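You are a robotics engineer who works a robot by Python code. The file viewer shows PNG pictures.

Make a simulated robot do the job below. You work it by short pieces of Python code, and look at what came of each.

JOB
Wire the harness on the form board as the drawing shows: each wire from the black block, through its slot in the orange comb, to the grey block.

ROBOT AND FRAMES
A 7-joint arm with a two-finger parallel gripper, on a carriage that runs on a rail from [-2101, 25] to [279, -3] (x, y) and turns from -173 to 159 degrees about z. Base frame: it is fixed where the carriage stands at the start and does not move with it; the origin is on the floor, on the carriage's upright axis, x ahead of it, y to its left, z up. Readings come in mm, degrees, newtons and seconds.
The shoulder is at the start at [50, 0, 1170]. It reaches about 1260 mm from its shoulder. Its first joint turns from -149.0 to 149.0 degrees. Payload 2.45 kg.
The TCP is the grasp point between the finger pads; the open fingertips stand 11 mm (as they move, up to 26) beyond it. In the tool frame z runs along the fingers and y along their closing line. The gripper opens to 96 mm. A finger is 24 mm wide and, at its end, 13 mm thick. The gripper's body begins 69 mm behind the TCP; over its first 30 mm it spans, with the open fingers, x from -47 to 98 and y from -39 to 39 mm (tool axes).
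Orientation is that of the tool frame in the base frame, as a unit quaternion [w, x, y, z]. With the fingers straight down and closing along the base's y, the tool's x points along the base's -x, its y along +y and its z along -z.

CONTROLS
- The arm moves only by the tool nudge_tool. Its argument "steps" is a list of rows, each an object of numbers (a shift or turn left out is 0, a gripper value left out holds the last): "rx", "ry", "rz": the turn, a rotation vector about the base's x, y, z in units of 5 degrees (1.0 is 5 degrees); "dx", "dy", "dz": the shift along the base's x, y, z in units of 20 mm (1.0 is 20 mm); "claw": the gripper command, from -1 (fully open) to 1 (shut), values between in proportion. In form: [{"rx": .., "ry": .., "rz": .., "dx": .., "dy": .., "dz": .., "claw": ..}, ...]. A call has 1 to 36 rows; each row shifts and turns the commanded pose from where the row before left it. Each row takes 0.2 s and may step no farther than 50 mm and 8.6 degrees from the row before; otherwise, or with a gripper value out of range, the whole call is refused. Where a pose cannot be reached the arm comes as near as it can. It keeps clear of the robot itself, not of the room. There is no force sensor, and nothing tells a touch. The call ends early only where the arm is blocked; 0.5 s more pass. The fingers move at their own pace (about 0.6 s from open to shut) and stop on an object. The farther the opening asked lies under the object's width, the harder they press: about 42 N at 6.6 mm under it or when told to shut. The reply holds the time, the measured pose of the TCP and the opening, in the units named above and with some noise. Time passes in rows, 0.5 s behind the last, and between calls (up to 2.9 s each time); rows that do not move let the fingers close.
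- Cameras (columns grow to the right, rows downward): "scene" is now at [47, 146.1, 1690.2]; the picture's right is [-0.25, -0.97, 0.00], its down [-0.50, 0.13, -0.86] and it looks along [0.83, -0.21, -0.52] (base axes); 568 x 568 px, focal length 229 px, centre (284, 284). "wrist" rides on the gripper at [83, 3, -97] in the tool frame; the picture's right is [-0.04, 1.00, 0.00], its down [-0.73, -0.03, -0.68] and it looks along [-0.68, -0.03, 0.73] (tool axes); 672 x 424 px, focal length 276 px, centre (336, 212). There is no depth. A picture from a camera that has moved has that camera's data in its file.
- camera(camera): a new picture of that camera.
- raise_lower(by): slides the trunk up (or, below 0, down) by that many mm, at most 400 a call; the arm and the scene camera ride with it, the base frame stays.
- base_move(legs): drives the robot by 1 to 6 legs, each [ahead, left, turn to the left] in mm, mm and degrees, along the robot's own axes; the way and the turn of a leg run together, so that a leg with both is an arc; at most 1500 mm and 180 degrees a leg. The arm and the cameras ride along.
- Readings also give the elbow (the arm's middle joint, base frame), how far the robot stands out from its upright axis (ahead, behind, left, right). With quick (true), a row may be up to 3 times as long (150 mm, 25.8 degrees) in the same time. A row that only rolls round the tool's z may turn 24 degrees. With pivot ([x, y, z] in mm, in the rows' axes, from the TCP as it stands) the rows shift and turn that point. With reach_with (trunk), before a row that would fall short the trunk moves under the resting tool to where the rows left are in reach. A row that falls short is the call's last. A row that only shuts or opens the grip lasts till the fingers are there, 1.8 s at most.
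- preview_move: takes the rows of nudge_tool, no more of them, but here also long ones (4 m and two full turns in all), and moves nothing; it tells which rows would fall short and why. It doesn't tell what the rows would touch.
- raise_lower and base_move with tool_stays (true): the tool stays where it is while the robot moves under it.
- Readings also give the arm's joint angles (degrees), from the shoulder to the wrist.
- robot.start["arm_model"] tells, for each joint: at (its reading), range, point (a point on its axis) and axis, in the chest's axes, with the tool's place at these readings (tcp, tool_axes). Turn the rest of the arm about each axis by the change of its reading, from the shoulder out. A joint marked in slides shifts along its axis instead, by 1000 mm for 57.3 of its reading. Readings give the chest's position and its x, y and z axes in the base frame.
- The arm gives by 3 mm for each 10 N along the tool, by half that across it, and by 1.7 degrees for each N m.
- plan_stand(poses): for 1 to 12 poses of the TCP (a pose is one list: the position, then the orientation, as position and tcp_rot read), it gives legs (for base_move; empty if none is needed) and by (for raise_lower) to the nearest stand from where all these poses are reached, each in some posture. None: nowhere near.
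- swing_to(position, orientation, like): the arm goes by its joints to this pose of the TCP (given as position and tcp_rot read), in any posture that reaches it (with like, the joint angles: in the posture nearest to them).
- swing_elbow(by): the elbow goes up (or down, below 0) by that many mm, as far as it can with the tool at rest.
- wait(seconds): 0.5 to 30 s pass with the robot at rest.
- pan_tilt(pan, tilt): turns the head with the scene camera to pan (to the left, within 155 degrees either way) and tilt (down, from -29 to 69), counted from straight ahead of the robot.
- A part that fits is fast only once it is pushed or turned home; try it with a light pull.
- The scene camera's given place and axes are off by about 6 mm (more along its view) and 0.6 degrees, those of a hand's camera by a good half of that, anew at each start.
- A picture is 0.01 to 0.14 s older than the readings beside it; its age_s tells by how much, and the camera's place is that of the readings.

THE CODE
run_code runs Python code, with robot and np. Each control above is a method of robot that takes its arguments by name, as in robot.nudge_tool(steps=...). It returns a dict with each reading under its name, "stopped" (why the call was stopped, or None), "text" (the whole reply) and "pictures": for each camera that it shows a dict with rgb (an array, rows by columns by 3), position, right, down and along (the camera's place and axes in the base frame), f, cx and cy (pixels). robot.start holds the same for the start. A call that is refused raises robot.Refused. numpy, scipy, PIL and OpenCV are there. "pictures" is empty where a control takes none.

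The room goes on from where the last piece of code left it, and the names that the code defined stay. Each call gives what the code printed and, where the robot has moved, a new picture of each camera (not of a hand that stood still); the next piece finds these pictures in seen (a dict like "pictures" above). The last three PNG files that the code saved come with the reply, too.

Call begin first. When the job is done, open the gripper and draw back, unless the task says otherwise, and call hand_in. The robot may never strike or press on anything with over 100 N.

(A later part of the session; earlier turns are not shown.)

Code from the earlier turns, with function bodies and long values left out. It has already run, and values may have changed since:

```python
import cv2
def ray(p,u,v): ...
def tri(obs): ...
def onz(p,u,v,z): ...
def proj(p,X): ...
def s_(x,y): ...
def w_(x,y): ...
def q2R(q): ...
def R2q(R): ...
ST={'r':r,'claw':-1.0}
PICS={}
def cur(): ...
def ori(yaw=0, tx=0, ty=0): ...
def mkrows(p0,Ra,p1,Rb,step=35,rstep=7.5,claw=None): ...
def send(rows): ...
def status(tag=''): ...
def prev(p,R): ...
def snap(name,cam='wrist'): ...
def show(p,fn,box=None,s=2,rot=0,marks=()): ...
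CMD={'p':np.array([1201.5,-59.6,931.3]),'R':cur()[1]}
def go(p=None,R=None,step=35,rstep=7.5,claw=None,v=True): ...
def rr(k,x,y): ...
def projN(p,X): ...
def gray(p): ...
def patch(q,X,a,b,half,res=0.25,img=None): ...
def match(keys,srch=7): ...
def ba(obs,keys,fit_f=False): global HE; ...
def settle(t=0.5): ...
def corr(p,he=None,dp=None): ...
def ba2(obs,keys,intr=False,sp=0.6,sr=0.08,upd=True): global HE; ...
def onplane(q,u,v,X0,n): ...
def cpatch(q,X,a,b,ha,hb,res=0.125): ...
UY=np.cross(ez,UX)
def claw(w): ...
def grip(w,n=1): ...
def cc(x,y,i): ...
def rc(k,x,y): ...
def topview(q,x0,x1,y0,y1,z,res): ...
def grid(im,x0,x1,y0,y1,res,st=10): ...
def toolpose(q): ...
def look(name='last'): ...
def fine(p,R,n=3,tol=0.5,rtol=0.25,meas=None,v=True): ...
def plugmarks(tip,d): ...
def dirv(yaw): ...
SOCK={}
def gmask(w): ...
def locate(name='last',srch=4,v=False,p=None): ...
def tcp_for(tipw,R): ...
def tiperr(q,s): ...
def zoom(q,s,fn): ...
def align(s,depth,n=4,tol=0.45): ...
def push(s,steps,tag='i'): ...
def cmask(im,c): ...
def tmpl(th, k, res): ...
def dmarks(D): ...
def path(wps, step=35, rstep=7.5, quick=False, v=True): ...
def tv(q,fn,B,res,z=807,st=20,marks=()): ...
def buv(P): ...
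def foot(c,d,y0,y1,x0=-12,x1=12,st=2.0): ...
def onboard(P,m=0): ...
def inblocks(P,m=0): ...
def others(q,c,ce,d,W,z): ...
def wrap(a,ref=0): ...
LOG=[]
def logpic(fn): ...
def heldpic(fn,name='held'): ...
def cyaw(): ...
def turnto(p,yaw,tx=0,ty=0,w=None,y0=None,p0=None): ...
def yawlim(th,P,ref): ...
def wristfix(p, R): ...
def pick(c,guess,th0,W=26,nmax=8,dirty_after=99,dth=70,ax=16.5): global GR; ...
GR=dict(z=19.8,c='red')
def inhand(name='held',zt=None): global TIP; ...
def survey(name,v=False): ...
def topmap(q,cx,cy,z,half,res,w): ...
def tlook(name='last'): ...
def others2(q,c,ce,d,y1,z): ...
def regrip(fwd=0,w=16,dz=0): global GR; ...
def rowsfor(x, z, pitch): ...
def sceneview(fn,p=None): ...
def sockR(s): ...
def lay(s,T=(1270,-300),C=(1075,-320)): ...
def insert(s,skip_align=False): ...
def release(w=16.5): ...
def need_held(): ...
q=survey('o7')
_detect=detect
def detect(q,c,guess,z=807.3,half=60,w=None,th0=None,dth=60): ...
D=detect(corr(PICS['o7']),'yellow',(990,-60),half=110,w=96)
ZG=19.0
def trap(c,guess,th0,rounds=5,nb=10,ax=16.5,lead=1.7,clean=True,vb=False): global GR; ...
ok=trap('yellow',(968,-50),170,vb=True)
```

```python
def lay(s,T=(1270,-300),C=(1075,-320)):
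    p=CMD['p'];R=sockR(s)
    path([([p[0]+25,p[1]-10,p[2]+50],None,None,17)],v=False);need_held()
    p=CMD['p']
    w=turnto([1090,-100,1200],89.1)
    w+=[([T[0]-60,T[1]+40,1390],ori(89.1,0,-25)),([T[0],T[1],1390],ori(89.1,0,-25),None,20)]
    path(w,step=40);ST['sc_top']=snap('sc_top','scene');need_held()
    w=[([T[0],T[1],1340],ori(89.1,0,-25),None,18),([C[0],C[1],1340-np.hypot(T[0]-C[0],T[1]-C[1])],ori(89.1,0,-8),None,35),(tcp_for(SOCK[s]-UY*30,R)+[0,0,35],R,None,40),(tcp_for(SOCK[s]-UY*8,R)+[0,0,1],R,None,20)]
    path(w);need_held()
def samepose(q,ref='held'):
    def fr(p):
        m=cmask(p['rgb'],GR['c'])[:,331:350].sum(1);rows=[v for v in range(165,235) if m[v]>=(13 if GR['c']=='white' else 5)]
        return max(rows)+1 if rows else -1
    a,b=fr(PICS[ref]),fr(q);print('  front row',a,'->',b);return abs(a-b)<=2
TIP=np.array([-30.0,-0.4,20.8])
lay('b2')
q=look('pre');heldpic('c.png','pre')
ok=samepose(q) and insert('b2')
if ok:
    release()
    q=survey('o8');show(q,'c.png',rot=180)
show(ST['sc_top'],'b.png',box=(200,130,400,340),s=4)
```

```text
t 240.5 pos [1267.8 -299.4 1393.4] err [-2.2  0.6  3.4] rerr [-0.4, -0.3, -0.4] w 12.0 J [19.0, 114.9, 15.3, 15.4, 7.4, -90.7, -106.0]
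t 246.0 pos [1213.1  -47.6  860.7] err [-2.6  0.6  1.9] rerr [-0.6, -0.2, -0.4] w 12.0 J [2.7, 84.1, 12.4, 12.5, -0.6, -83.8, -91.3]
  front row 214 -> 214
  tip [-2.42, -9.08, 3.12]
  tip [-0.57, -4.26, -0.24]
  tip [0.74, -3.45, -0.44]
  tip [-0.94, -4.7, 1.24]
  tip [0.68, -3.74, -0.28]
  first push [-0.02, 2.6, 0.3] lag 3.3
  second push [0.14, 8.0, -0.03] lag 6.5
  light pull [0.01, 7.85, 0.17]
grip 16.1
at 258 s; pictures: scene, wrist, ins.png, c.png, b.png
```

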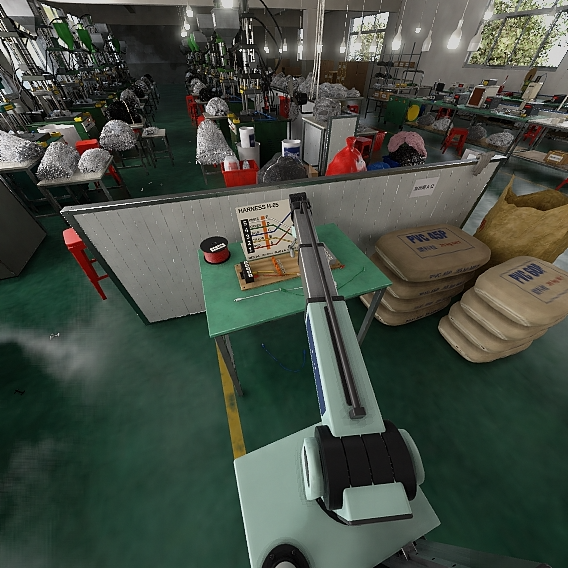

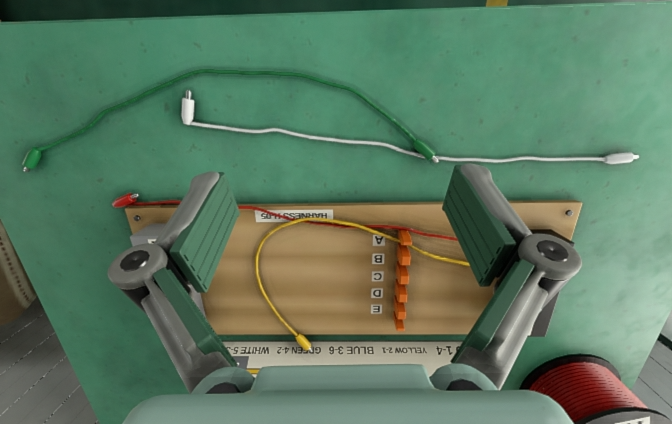

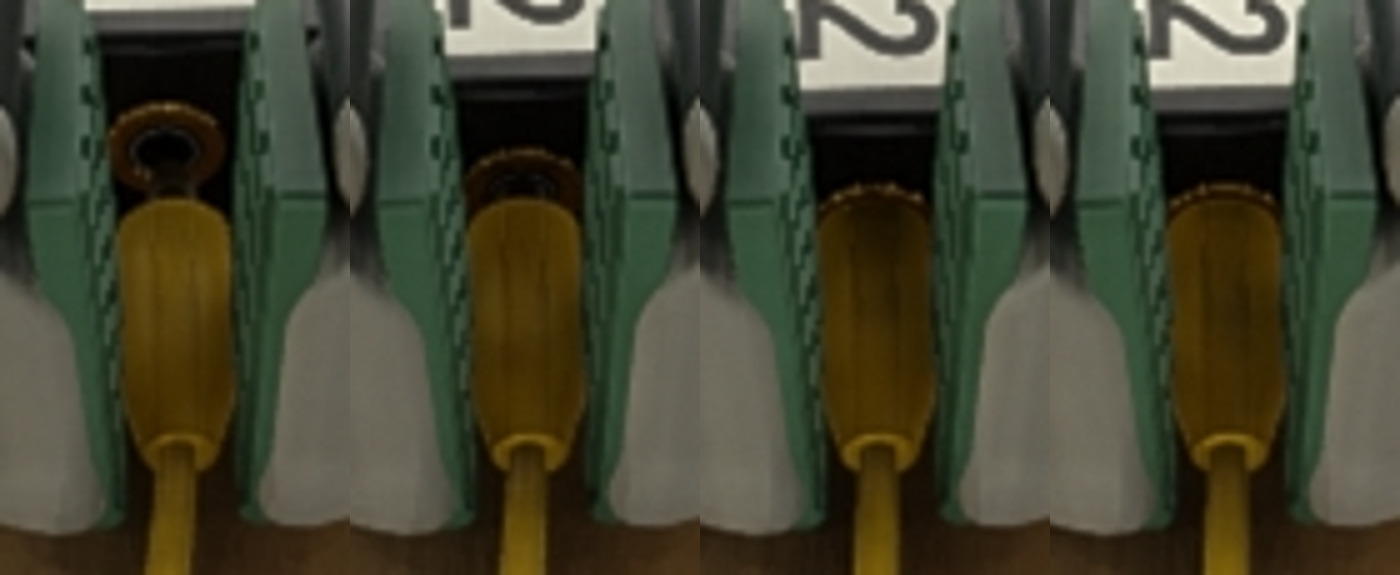

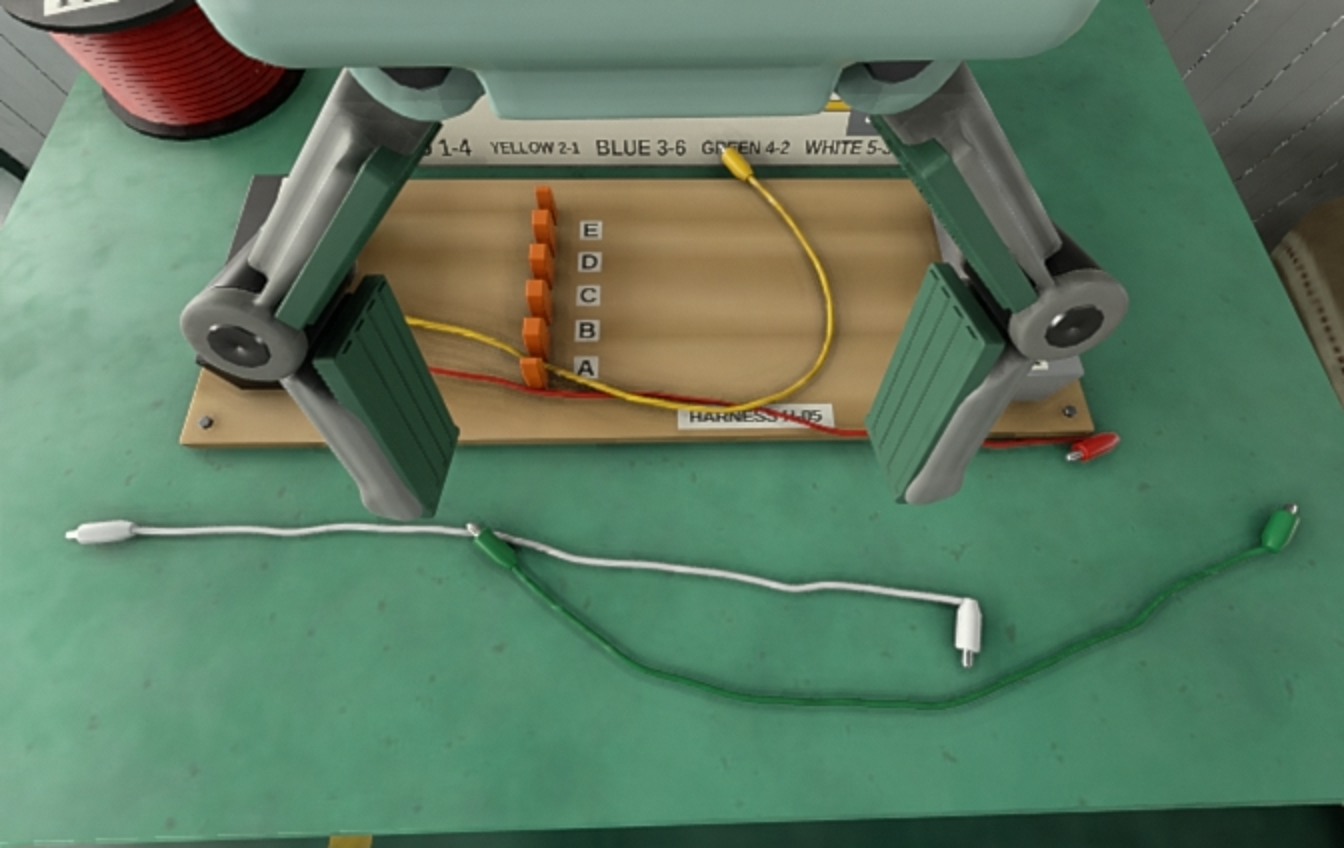

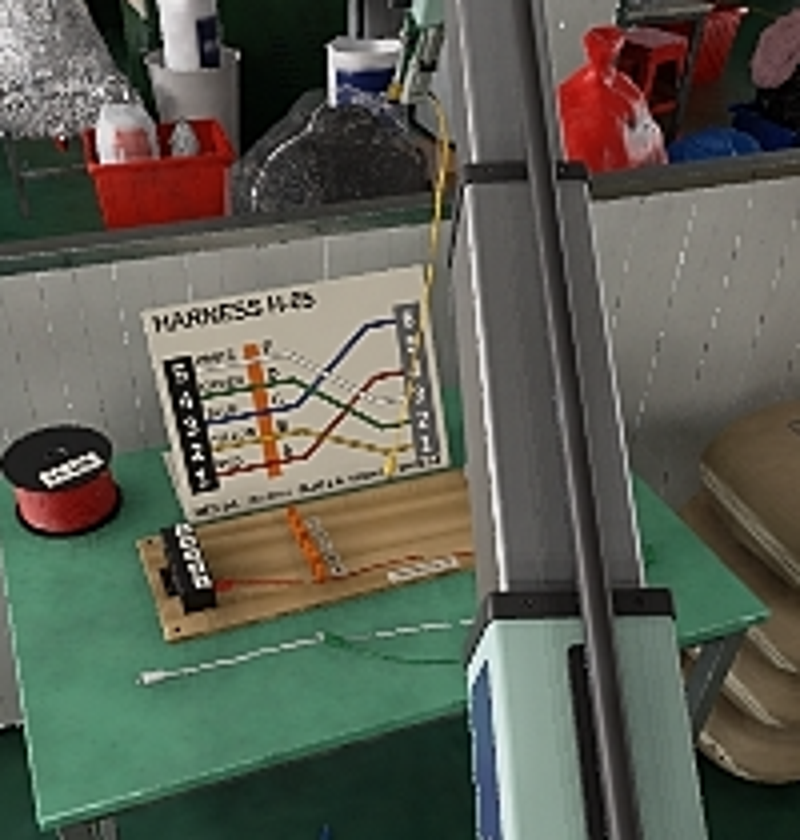

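```python
q=corr(PICS['o8'])
tv(q,'a.png',(920,1400,-700,160),0.62,st=40)
tv(q,'b.png',(970,1110,-260,-60),1/6,st=20)
for c,g in [('green',(1058,-143)),('green',(1070,-630)),('white',(1065,100)),('red',(1125,-520))]: print(c,detect(q,c,g,half=40,w=96))
print(onz(seen['scene'],262,346,0),onz(seen['scene'],305,353,0))
show(seen['scene'],'c.png',box=(220,310,380,410),s=7)
```

```text
green {'s': 0.74, 'c': array([1071.6, -136.9,  807.3]), 'f': array([1081.3, -128.2,  807.3]), 'th': 42.0, 'd': array([0.7, 0.7, 0. ])}
green {'s': 0.78, 'c': array([1065.4, -613.3,  807.3]), 'f': array([1074.4, -622.7,  807.3]), 'th': -46.0, 'd': array([ 0.7, -0.7,  0. ])}
white {'s': 0.79, 'c': array([1088.6,   96.9,  807.3]), 'f': array([1088.1,  109.9,  807.3]), 'th': 92.0, 'd': array([-0.,  1.,  0.])}
red {'s': 0.73, 'c': array([1126.2, -513.7,  807.3]), 'f': array([1124.4, -526.6,  807.3]), 'th': -98.0, 'd': array([-0.1, -1. ,  0. ])}
[1267.3  -23.8    0. ] [1091.  -326.3    0. ]
at 258 s; pictures: a.png, b.png, c.png
```

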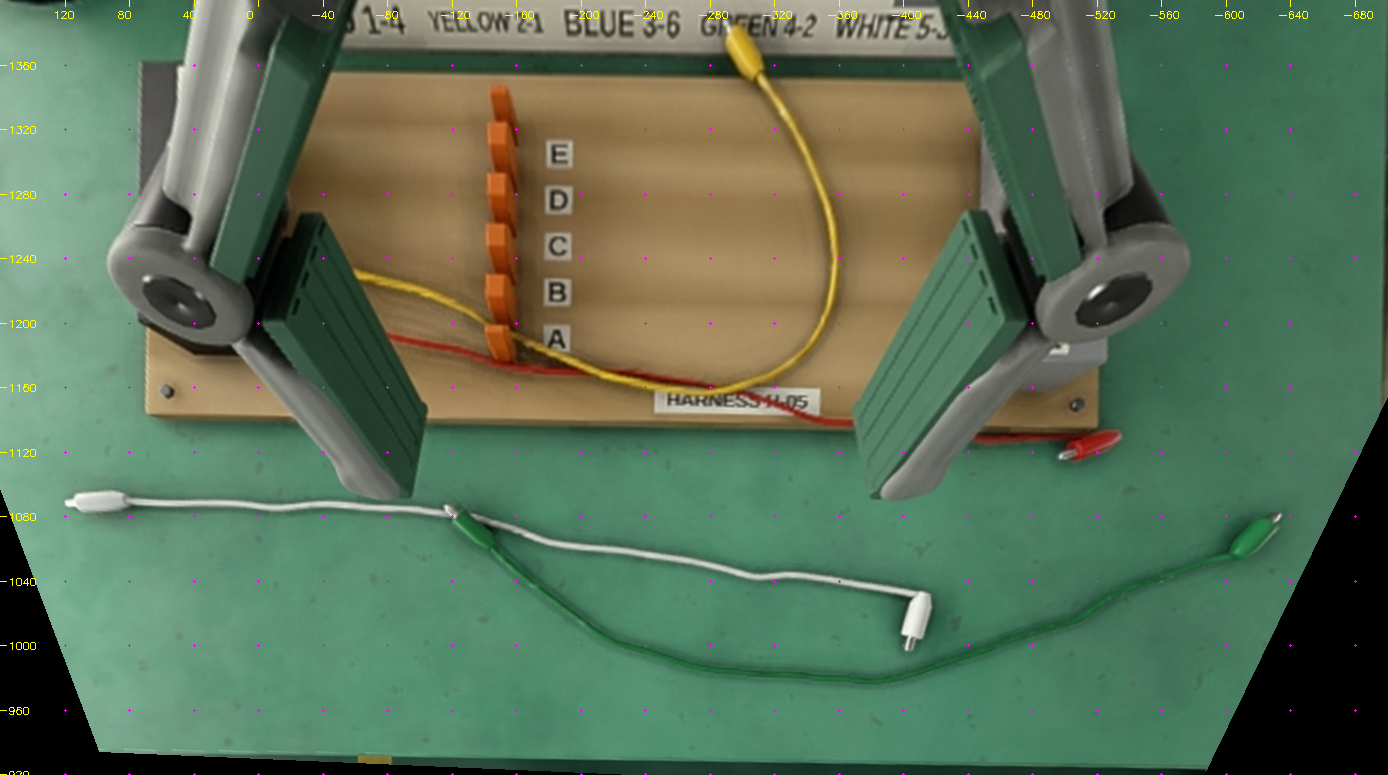

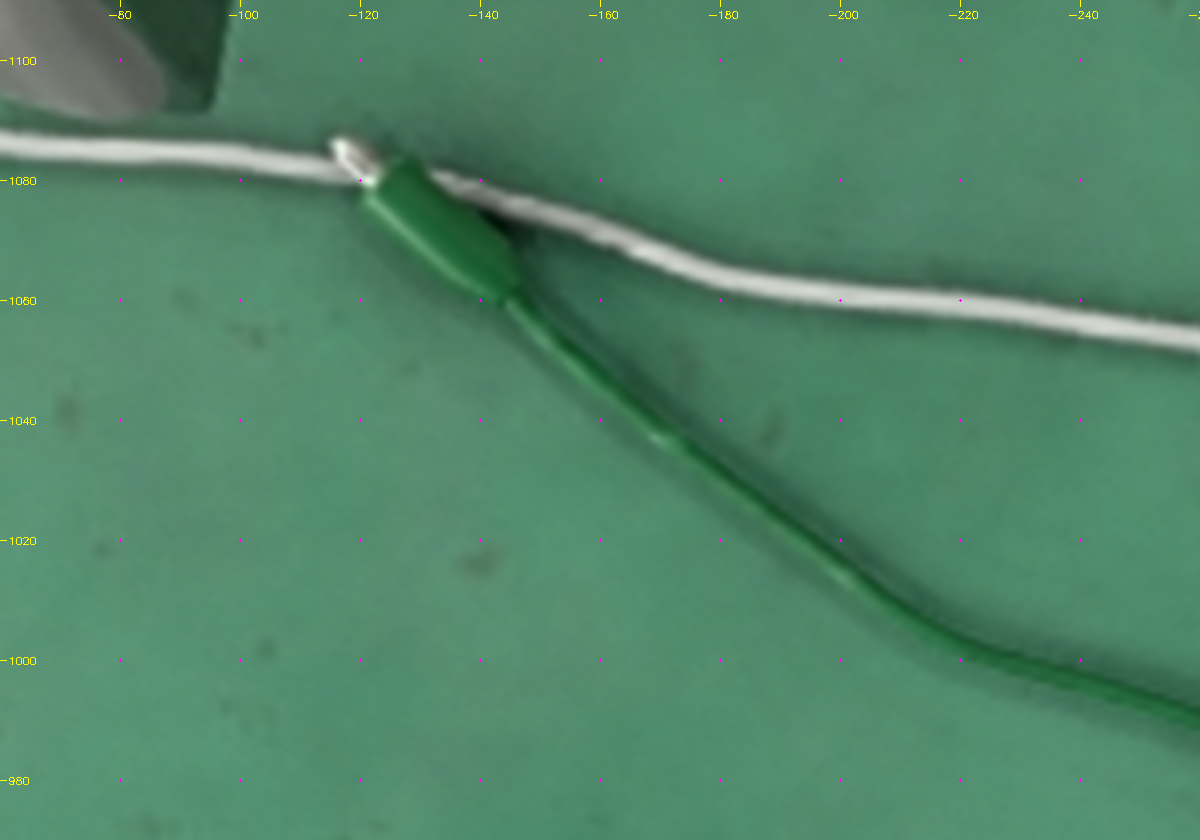

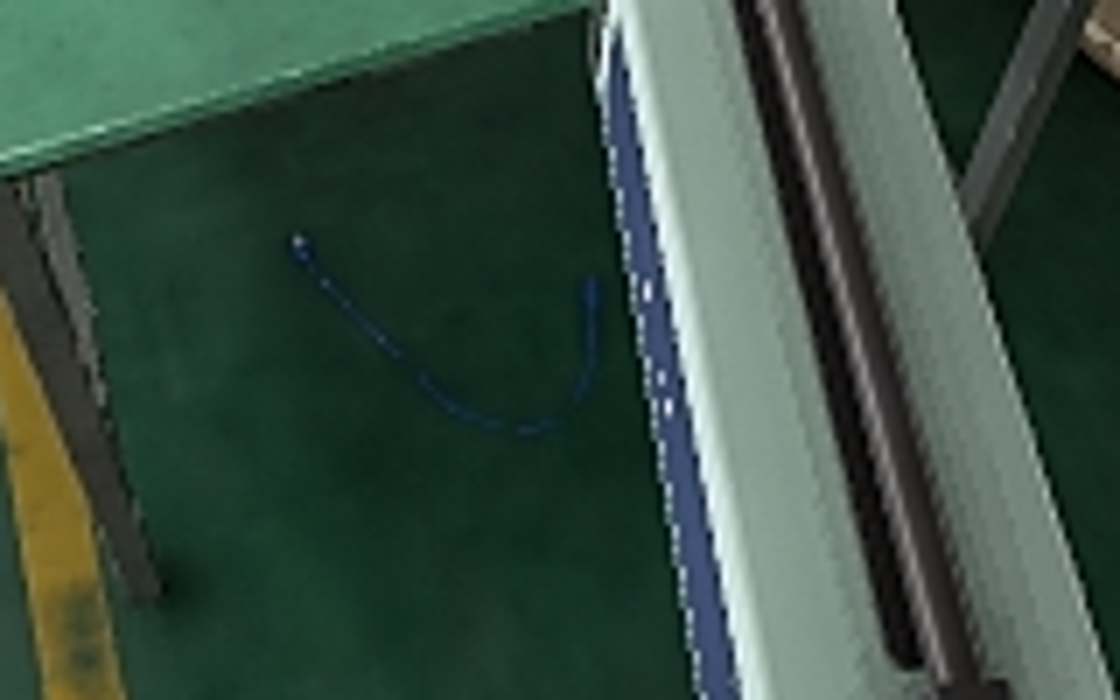

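```python
def wireat(q,c,P,z,rad=16):
    im,vis,g=topmap(q,P[0],P[1],z,40,0.5,ST['r']['grip_width']);M=(cmask(im,c)*vis).astype(np.uint8)
    M=cv2.morphologyEx(M,cv2.MORPH_OPEN,np.ones((2,2),np.uint8))
    Xg,Yg=np.meshgrid(g,g,indexing='xy');pts=np.stack([Xg[M>0],Yg[M>0]],1)
    if len(pts)<20: return None
    c0=pts[np.argmin(np.hypot(*pts.T))]
    s=pts[np.hypot(*(pts-c0).T)<rad];m=s.mean(0);d=np.linalg.svd(s-m,full_matrices=False)[2][0]
    m=m-d*(m@d)
    return np.array([P[0]+m[0],P[1]+m[1],z]),np.array([d[0],d[1],0])
def tooloff():
    q=look();t,Rm=toolpose(q);return q,t,(CMD['p']-t).clip(-3.5,3.5)
def slideon(c,z,W=20,ax=16.5):
    global GR
    q,t,off=tooloff();M=toolpose(q)[1].as_matrix();y0=cyaw()
    D=detect(q,c,t-40*M[:,0],z=z,half=35,th0=y0,dth=90);LOG.append((q,D,0));print('  plug',D['s'],D['c'],D['th'],'hand yaw',round(y0))
    if D['s']<0.55 or abs(wrap(D['th']-y0))>55: return False
    yaw=wrap(D['th'],y0);G=D['f']-ax*D['d'];zt=CMD['p'][2]
    A=G-26*D['d']+off*0.7;A[2]=zt;B=G+off*0.7;B[2]=zt
    path([(None,None,W),(A,ori(yaw),W),(B,ori(yaw),W,14),(B,ori(yaw),W),(B,ori(yaw),0)],step=25,rstep=20,quick=True,v=False)
    q=look('held');t,Rm=toolpose(q);GR=dict(z=t[2]-z,c=c,zp=z);print('gripped w',ST['r']['grip_width'],'z',round(GR['z'],2))
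    return 10<ST['r']['grip_width']<13.5
def wiregrab(c,P,yaw,zs=801.3,W=24):
    path(turnto([P[0],P[1],zs+52],yaw,w=W),step=70,rstep=22,quick=True,v=False)
    q,t,off=tooloff();r=wireat(q,c,P,zs+2);ST['wq']=q
    if r is None: print('no wire');return False
    P2,d=r;y2=wrap(np.degrees(np.arctan2(d[1],d[0])),yaw)
    if abs(y2-yaw)>90: y2=wrap(y2+180,yaw)
    print('  wire at',P2,'yaw',round(y2))
    T=np.array([P2[0]+off[0]*.7,P2[1]+off[1]*.7,zs+24.7+off[2]*.7])
    path([(T+[0,0,12],ori(y2),W),(T,ori(y2),W),(T,ori(y2),W),(T,ori(y2),0)],step=30,rstep=20,quick=True,v=False)
    print('  wire grip',ST['r']['grip_width'],'z',toolpose(look('wg'))[0][2].round(1));return ST['r']['grip_width']>1.2
LOG.clear()
ok=wiregrab('green',np.array([1038,-169,803]),45)
if ok:
    path([(CMD['p']+[-30,-4,1.0],None,None,15)],v=False)
    ok=slideon('green',807.3)
    logpic('a.png')
    if ok: inhand();heldpic('b.png')
show(PICS['wg'],'c.png',rot=180)
```

```text
wire at [1038.8 -169.7  803.3] yaw 51
  wire grip 1.0 z 827.3
at 263 s; pictures: scene, wrist, c.png
```

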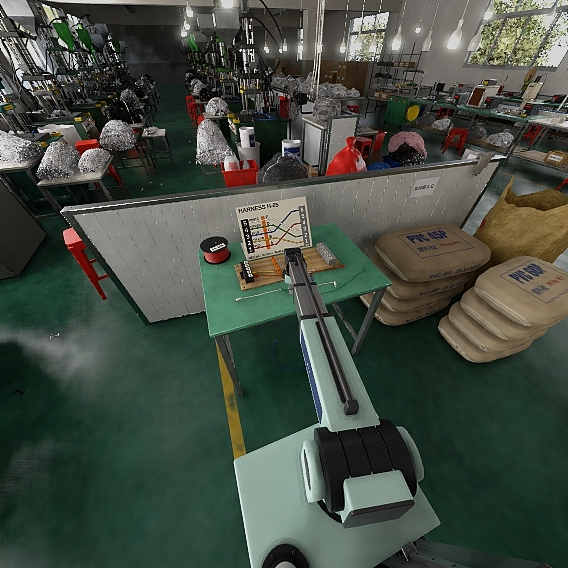

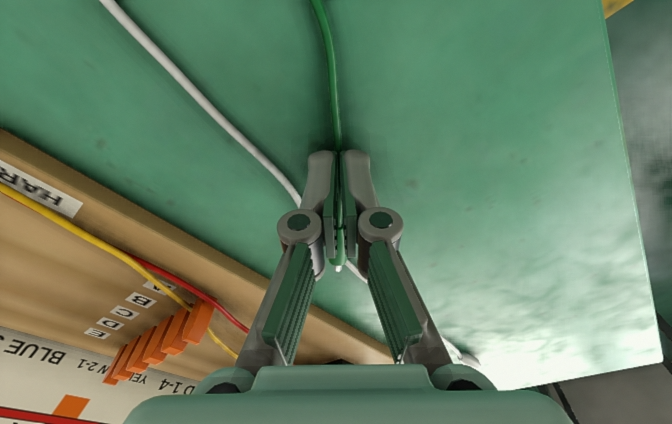

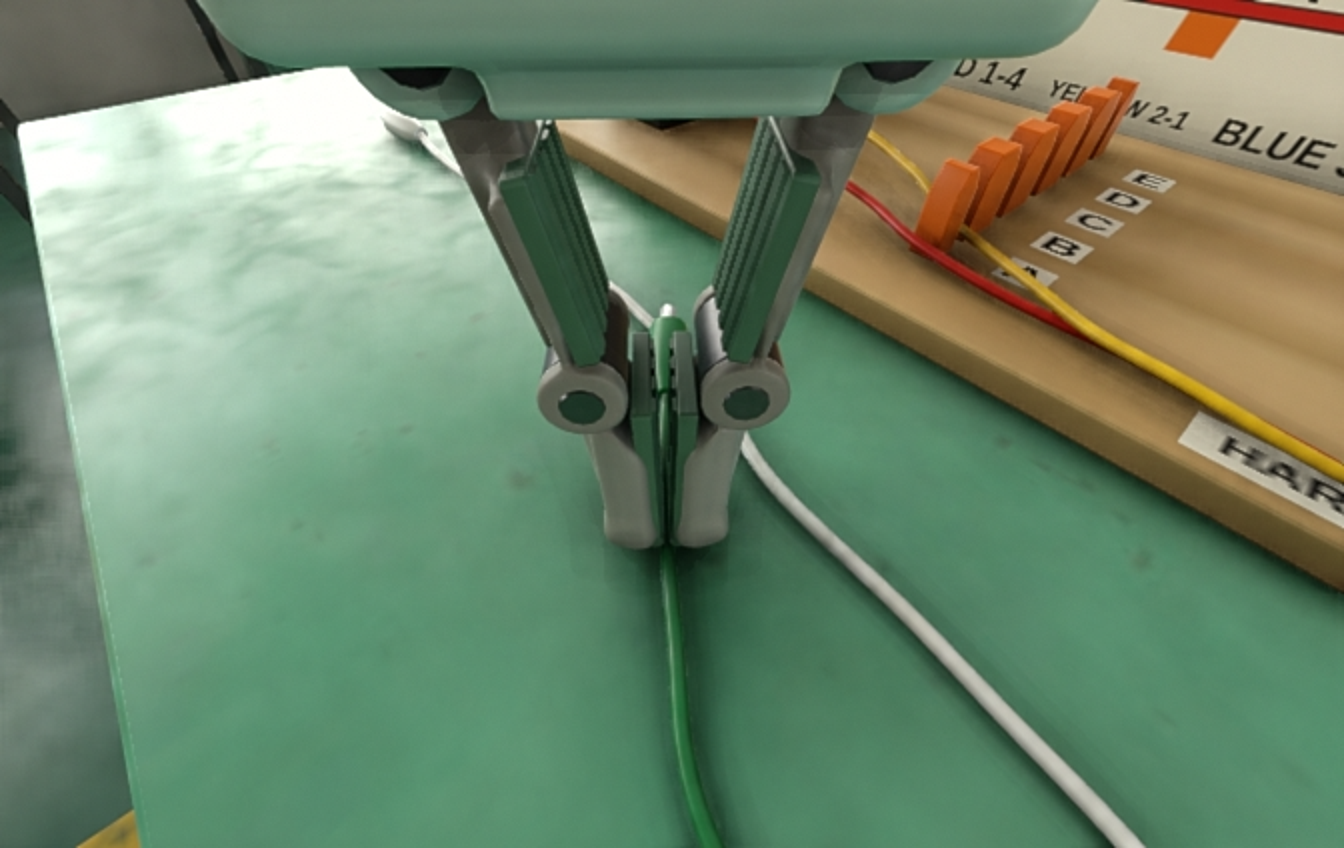

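```python
path([(CMD['p']+[-30,-4,0.5],None,None,15)],v=False)
grip(20)
ok=slideon('green',807.3)
logpic('a.png')
if ok:
    inhand();heldpic('b.png');print(toolpose(corr(PICS['held']))[0],cur()[0],CMD['p'])
```

```text
grip 20.1
  plug 0.35 [ 993.2 -183.7  807.3] 74.97944531122823 hand yaw 51
at 268 s; pictures: scene, wrist, a.png
```

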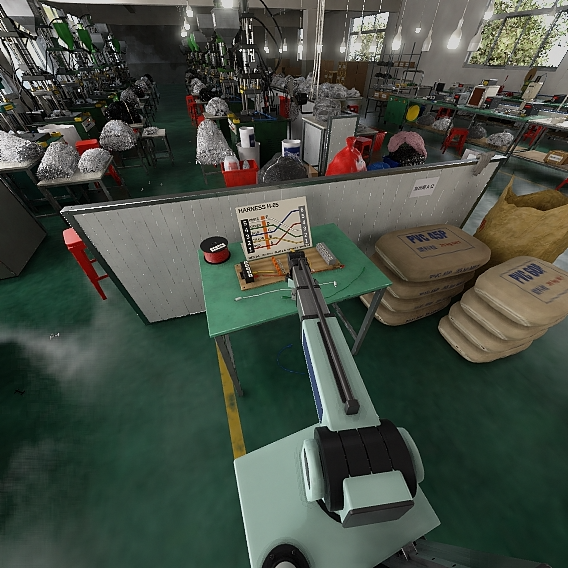

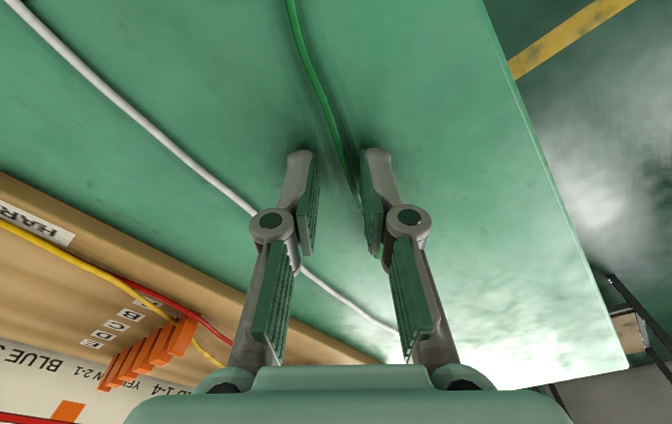

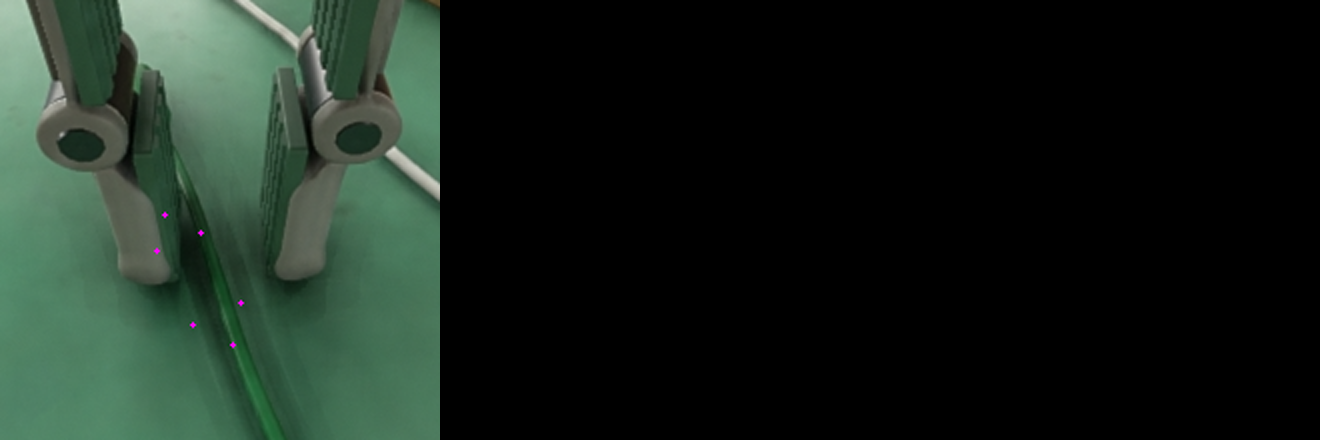

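```python
def follow(c,z,W=20,n=6,ax=16.5,adv=16):
    # wire is between the fingers, tips on the surface: creep along it onto the plug
    global GR
    for it in range(n):
        q,t,off=tooloff();M=toolpose(q)[1].as_matrix();y0=cyaw();zt=CMD['p'][2]
        D=detect(q,c,t-30*M[:,0],z=z,half=32,th0=y0,dth=80);LOG.append((q,D,0))
        G=D['f']-ax*D['d'];axl=-(G-t)@M[:,0];lat=(G-t)@M[:,1];da=wrap(D['th']-y0)
        print('  follow',it,'s',D['s'],'ax %.1f lat %.1f da %.0f'%(axl,lat,da))
        if D['s']>=0.58 and abs(da)<50:
            yaw=yawlim(D['th'],G,y0);B=G+off*0.7;B[2]=zt
            if axl<32 and abs(lat)<12:
                path([(B,ori(yaw),W,14),(B,ori(yaw),W),(B,ori(yaw),0)],rstep=20,quick=True,v=False)
                q=look('held');t,Rm=toolpose(q);GR=dict(z=t[2]-z,c=c,zp=z);print('gripped w',ST['r']['grip_width'],'z',round(GR['z'],2))
                return 10<ST['r']['grip_width']<13.5
            A=B-24*D['d'];v=A-CMD['p'];A=CMD['p']+v*min(1,25/np.linalg.norm(v))
            path([(A,ori(yaw),W)],step=25,rstep=20,quick=True,v=False);continue
        r=wireat(q,c,t-8*M[:,0],z-4)
        if r is None: print('  lost the wire');return False
        P,d=r;d=d*np.sign(d@-M[:,0]);yaw=yawlim(np.degrees(np.arctan2(d[1],d[0])),P,y0)
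        A=P+d*(adv-8)+off*0.7;A[2]=zt
        path([(A,ori(yaw),W)],step=25,rstep=20,quick=True,v=False)
    return False
LOG.clear()
ok=follow('green',807.3)
logpic('a.png')
if ok:
    inhand();heldpic('b.png');print(toolpose(corr(PICS['held']))[0],cur()[0],CMD['p'])
```

```text
follow 0 s 0.36 ax -15.6 lat 3.4 da 24
  follow 1 s 0.34 ax -5.7 lat 8.8 da 22
  follow 2 s 0.42 ax 12.1 lat 8.8 da 6
  follow 3 s 0.51 ax 3.4 lat 3.0 da 8
  follow 4 s 0.73 ax -4.8 lat -0.3 da 4
gripped w 11.8 z 23.7
front row 196 TIP [-20.4  -0.3  23.7]
[1011.6 -112.6  831. ] [1013.1 -112.8  829.8] [1014.7 -113.8  826.5]
at 277 s; pictures: scene, wrist, a.png, b.png
```

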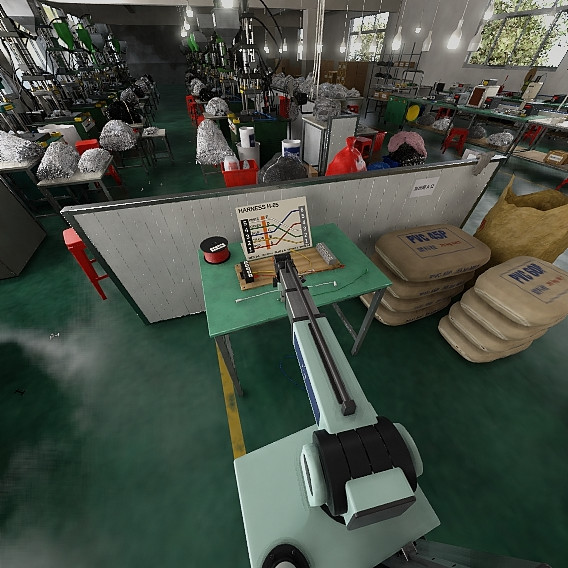

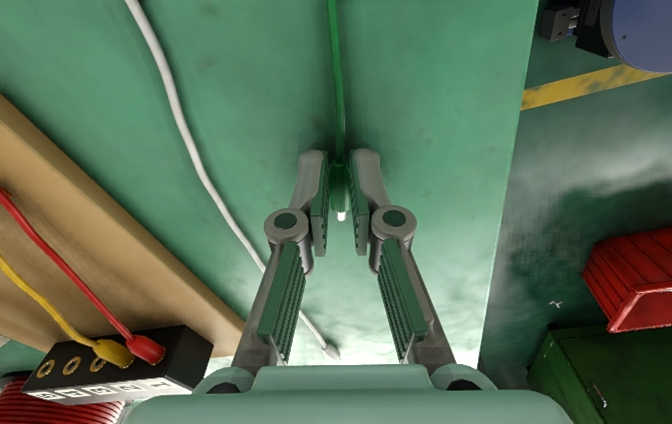

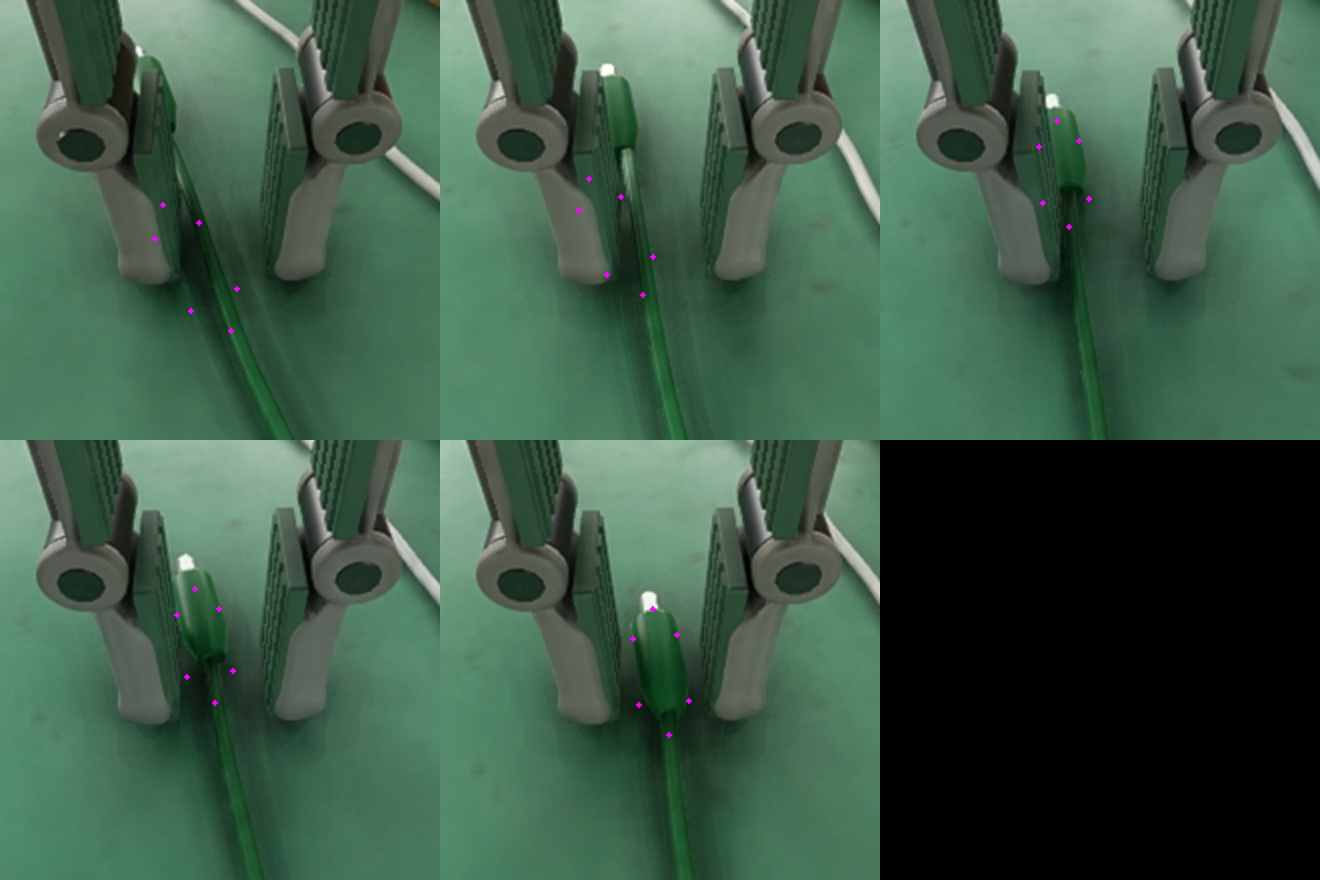

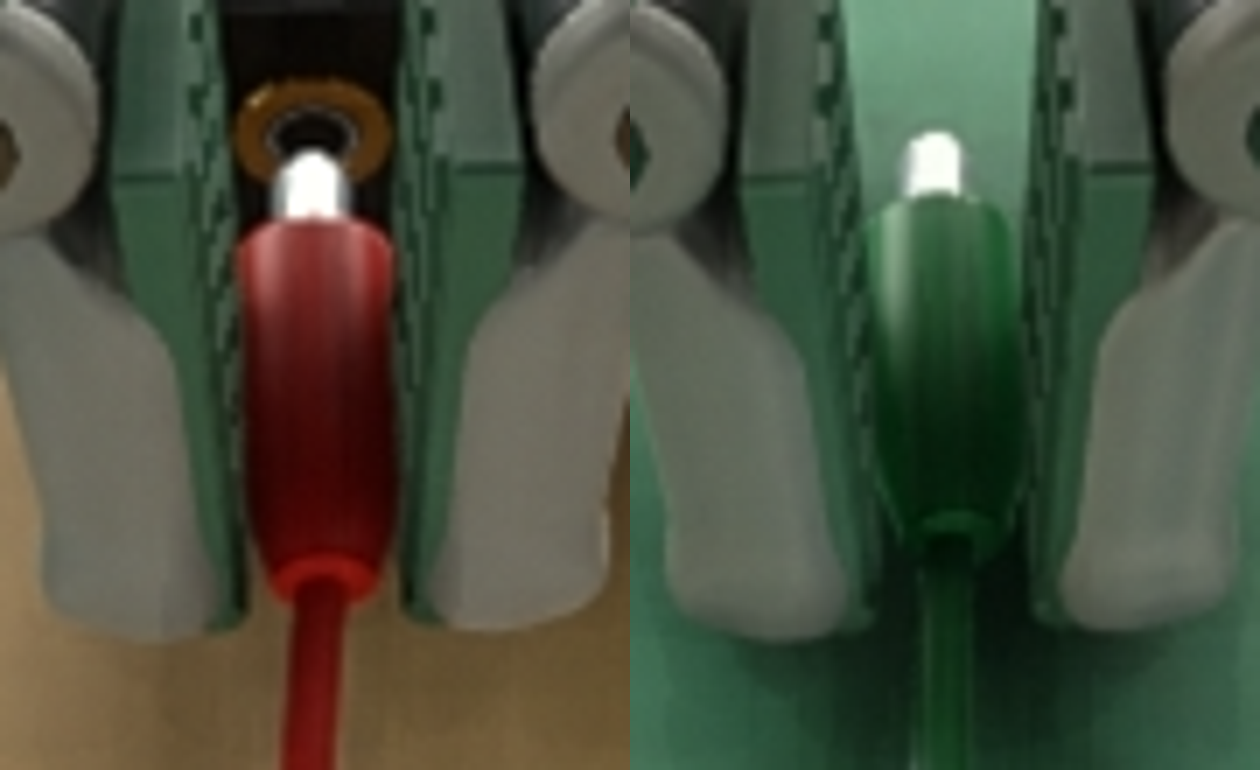

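```python
def resync():
    # the commanded pose has a steady offset; measure it
    t,Rm=toolpose(look());return (t+cur()[0])/2
def regrip(fwd=0,w=16,zt=19.6):
    global GR
    d=-CMD['R'].as_matrix()[:,0];t=resync();dz=GR['zp']+zt-t[2]
    path([(None,None,w),(CMD['p']+d*fwd+[0,0,dz],None,w),(None,None,w),(None,None,w),(None,None,0)],v=False)
    q=look('held');t,Rm=toolpose(q);GR['z']=(2*t[2]+cur()[0][2])/3-GR['zp'];print('z',t[2].round(1),cur()[0][2],'cmd',CMD['p'][2].round(1),'w',ST['r']['grip_width'])
regrip(fwd=3.5)
go(CMD['p']+[0,0,12],step=6);look('held');heldpic('b.png')
```

```text
z 826.2 826.3 cmd 823.0 w 11.1
t 282.4 pos [1013.6 -109.1  835.6] err [-1.9  1.3  0.6] rerr [-0.54, -0.42, -0.11] w 11.1 J [8.6, 80.5, 7.0, 7.1, -0.4, -80.1, -84.1]
at 283 s; pictures: scene, wrist, b.png
```

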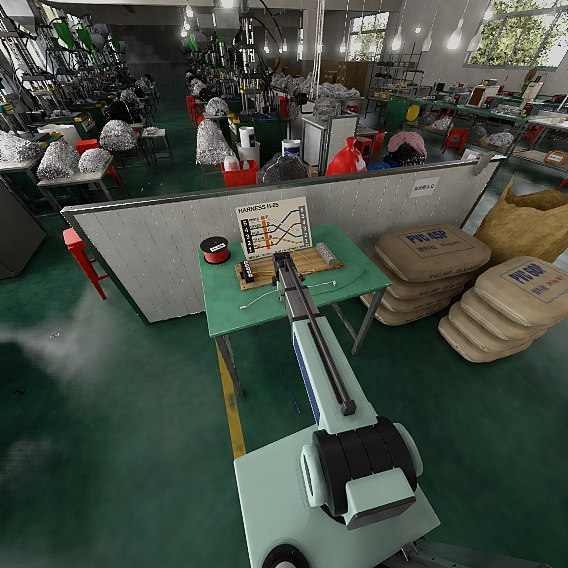

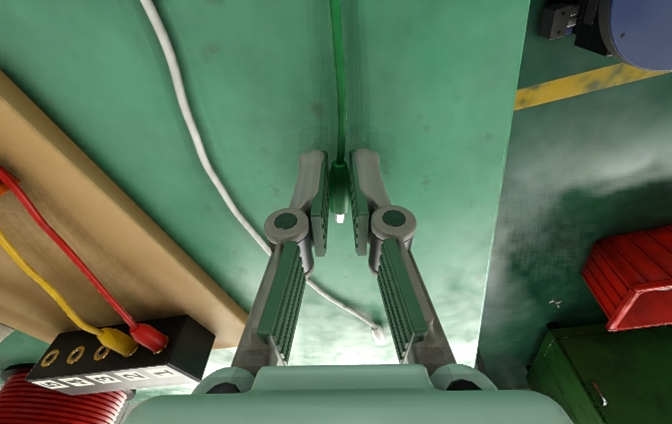

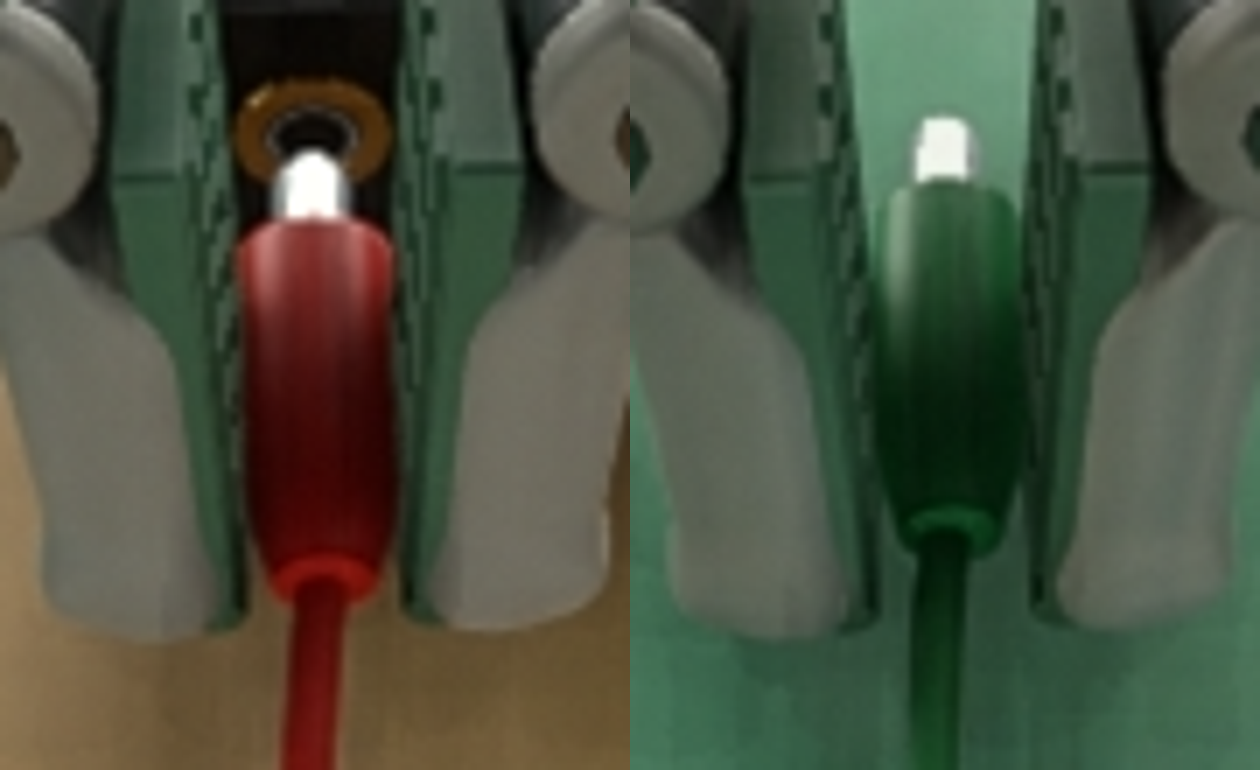

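```python
def carry(s):
    R=sockR(s);p=CMD['p']
    path([([p[0]+10,p[1],p[2]+50],None,None,17)],v=False);need_held()
    P=tcp_for(SOCK[s]-UY*30,R)
    path(turnto([(p[0]+P[0])/2,-30,1020],89.1)+[(P+[0,10,130],R),(P+[0,0,35],R,None,35),(tcp_for(SOCK[s]-UY*8,R)+[1.5,0,-1],R,None,20)],step=45);need_held()
def samepose(q,ref='held'):
    g=lambda p:cv2.Sobel(cv2.GaussianBlur(gray(p),(0,0),0.8),cv2.CV_32F,0,1)
    a=g(PICS[ref])[150:180,333:348];b=g(q)[144:186,333:348]
    m=cv2.matchTemplate(np.abs(b),np.abs(a),cv2.TM_CCOEFF_NORMED).ravel();print('  rear edge shift',int(m.argmax())-6,'ncc',m.max().round(2),m[6].round(2))
    return abs(int(m.argmax())-6)<=2 or m.max()<0.6
TIP=np.array([-28.6,-0.4,19.3])
carry('b4')
q=look('pre');heldpic('b.png','pre')
ok=samepose(q) and insert('b4')
if ok:
    release()
    q=survey('o9');show(q,'c.png',rot=180)
```

```text
t 290.3 pos [1270.3  -47.2  857.5] err [-2.9  0.5  2.2] rerr [-0.2, -0.4, -0.6] w 11.1 J [2.5, 84.3, 14.1, 14.1, -0.2, -83.8, -91.1]
  rear edge shift 0 ncc 0.74 0.74
  tip [0.03, -8.34, 2.09]
  tip [-0.27, -4.81, -1.47]
  tip [0.45, -4.23, 0.05]
  first push [0.26, 2.2, 0.38] lag 3.7
  second push [0.45, 7.35, 0.54] lag 7.2
not home
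at 295 s; pictures: scene, wrist, b.png, ins.png
```

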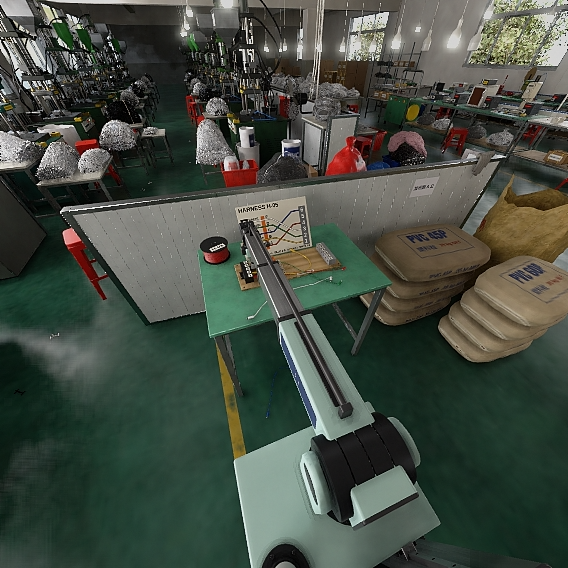

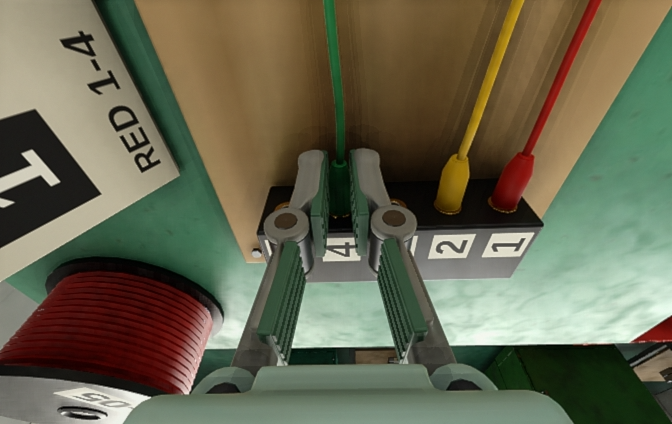

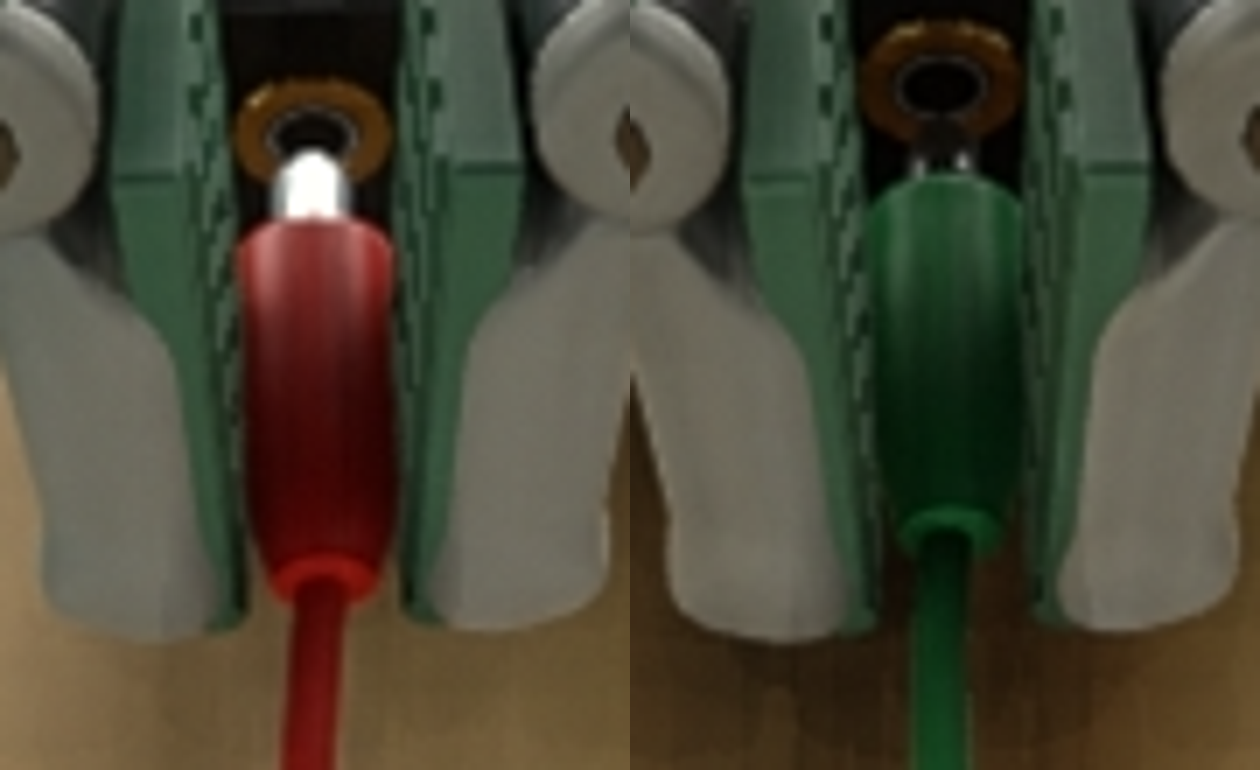

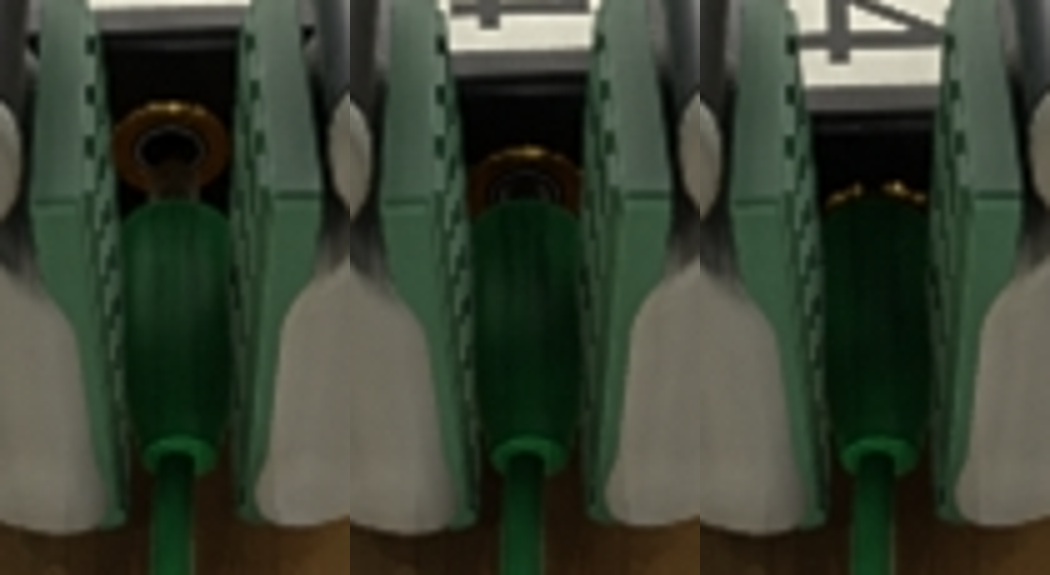

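```python
def pulltest(s,lag):
    nn=UY if s[0]=='b' else -UY
    e=tiperr(locate(),s);go(CMD['p']-nn*(lag+1.5),step=4,v=False);q=locate();e2=tiperr(q,s);print('  pull',e.round(2).tolist(),'->',e2.round(2).tolist());return e2[1]>e[1]-1
if pulltest('b4',7.2):
    release()
    q=survey('o9');show(q,'c.png',rot=180);tv(q,'a.png',(920,1400,-700,160),0.62,st=40)
    print(detect(q,'white',(990,-30),half=100))
```

```text
pull [0.26, 7.75, 0.24] -> [0.27, 7.71, 0.14]
grip 16.9
{'s': 0.75, 'c': array([958.8,  67.3, 807.3]), 'f': array([955.6,  79.9, 807.3]), 'th': 104.0, 'd': array([-0.2,  1. ,  0. ])}
at 304 s; pictures: scene, wrist, c.png, a.png
```

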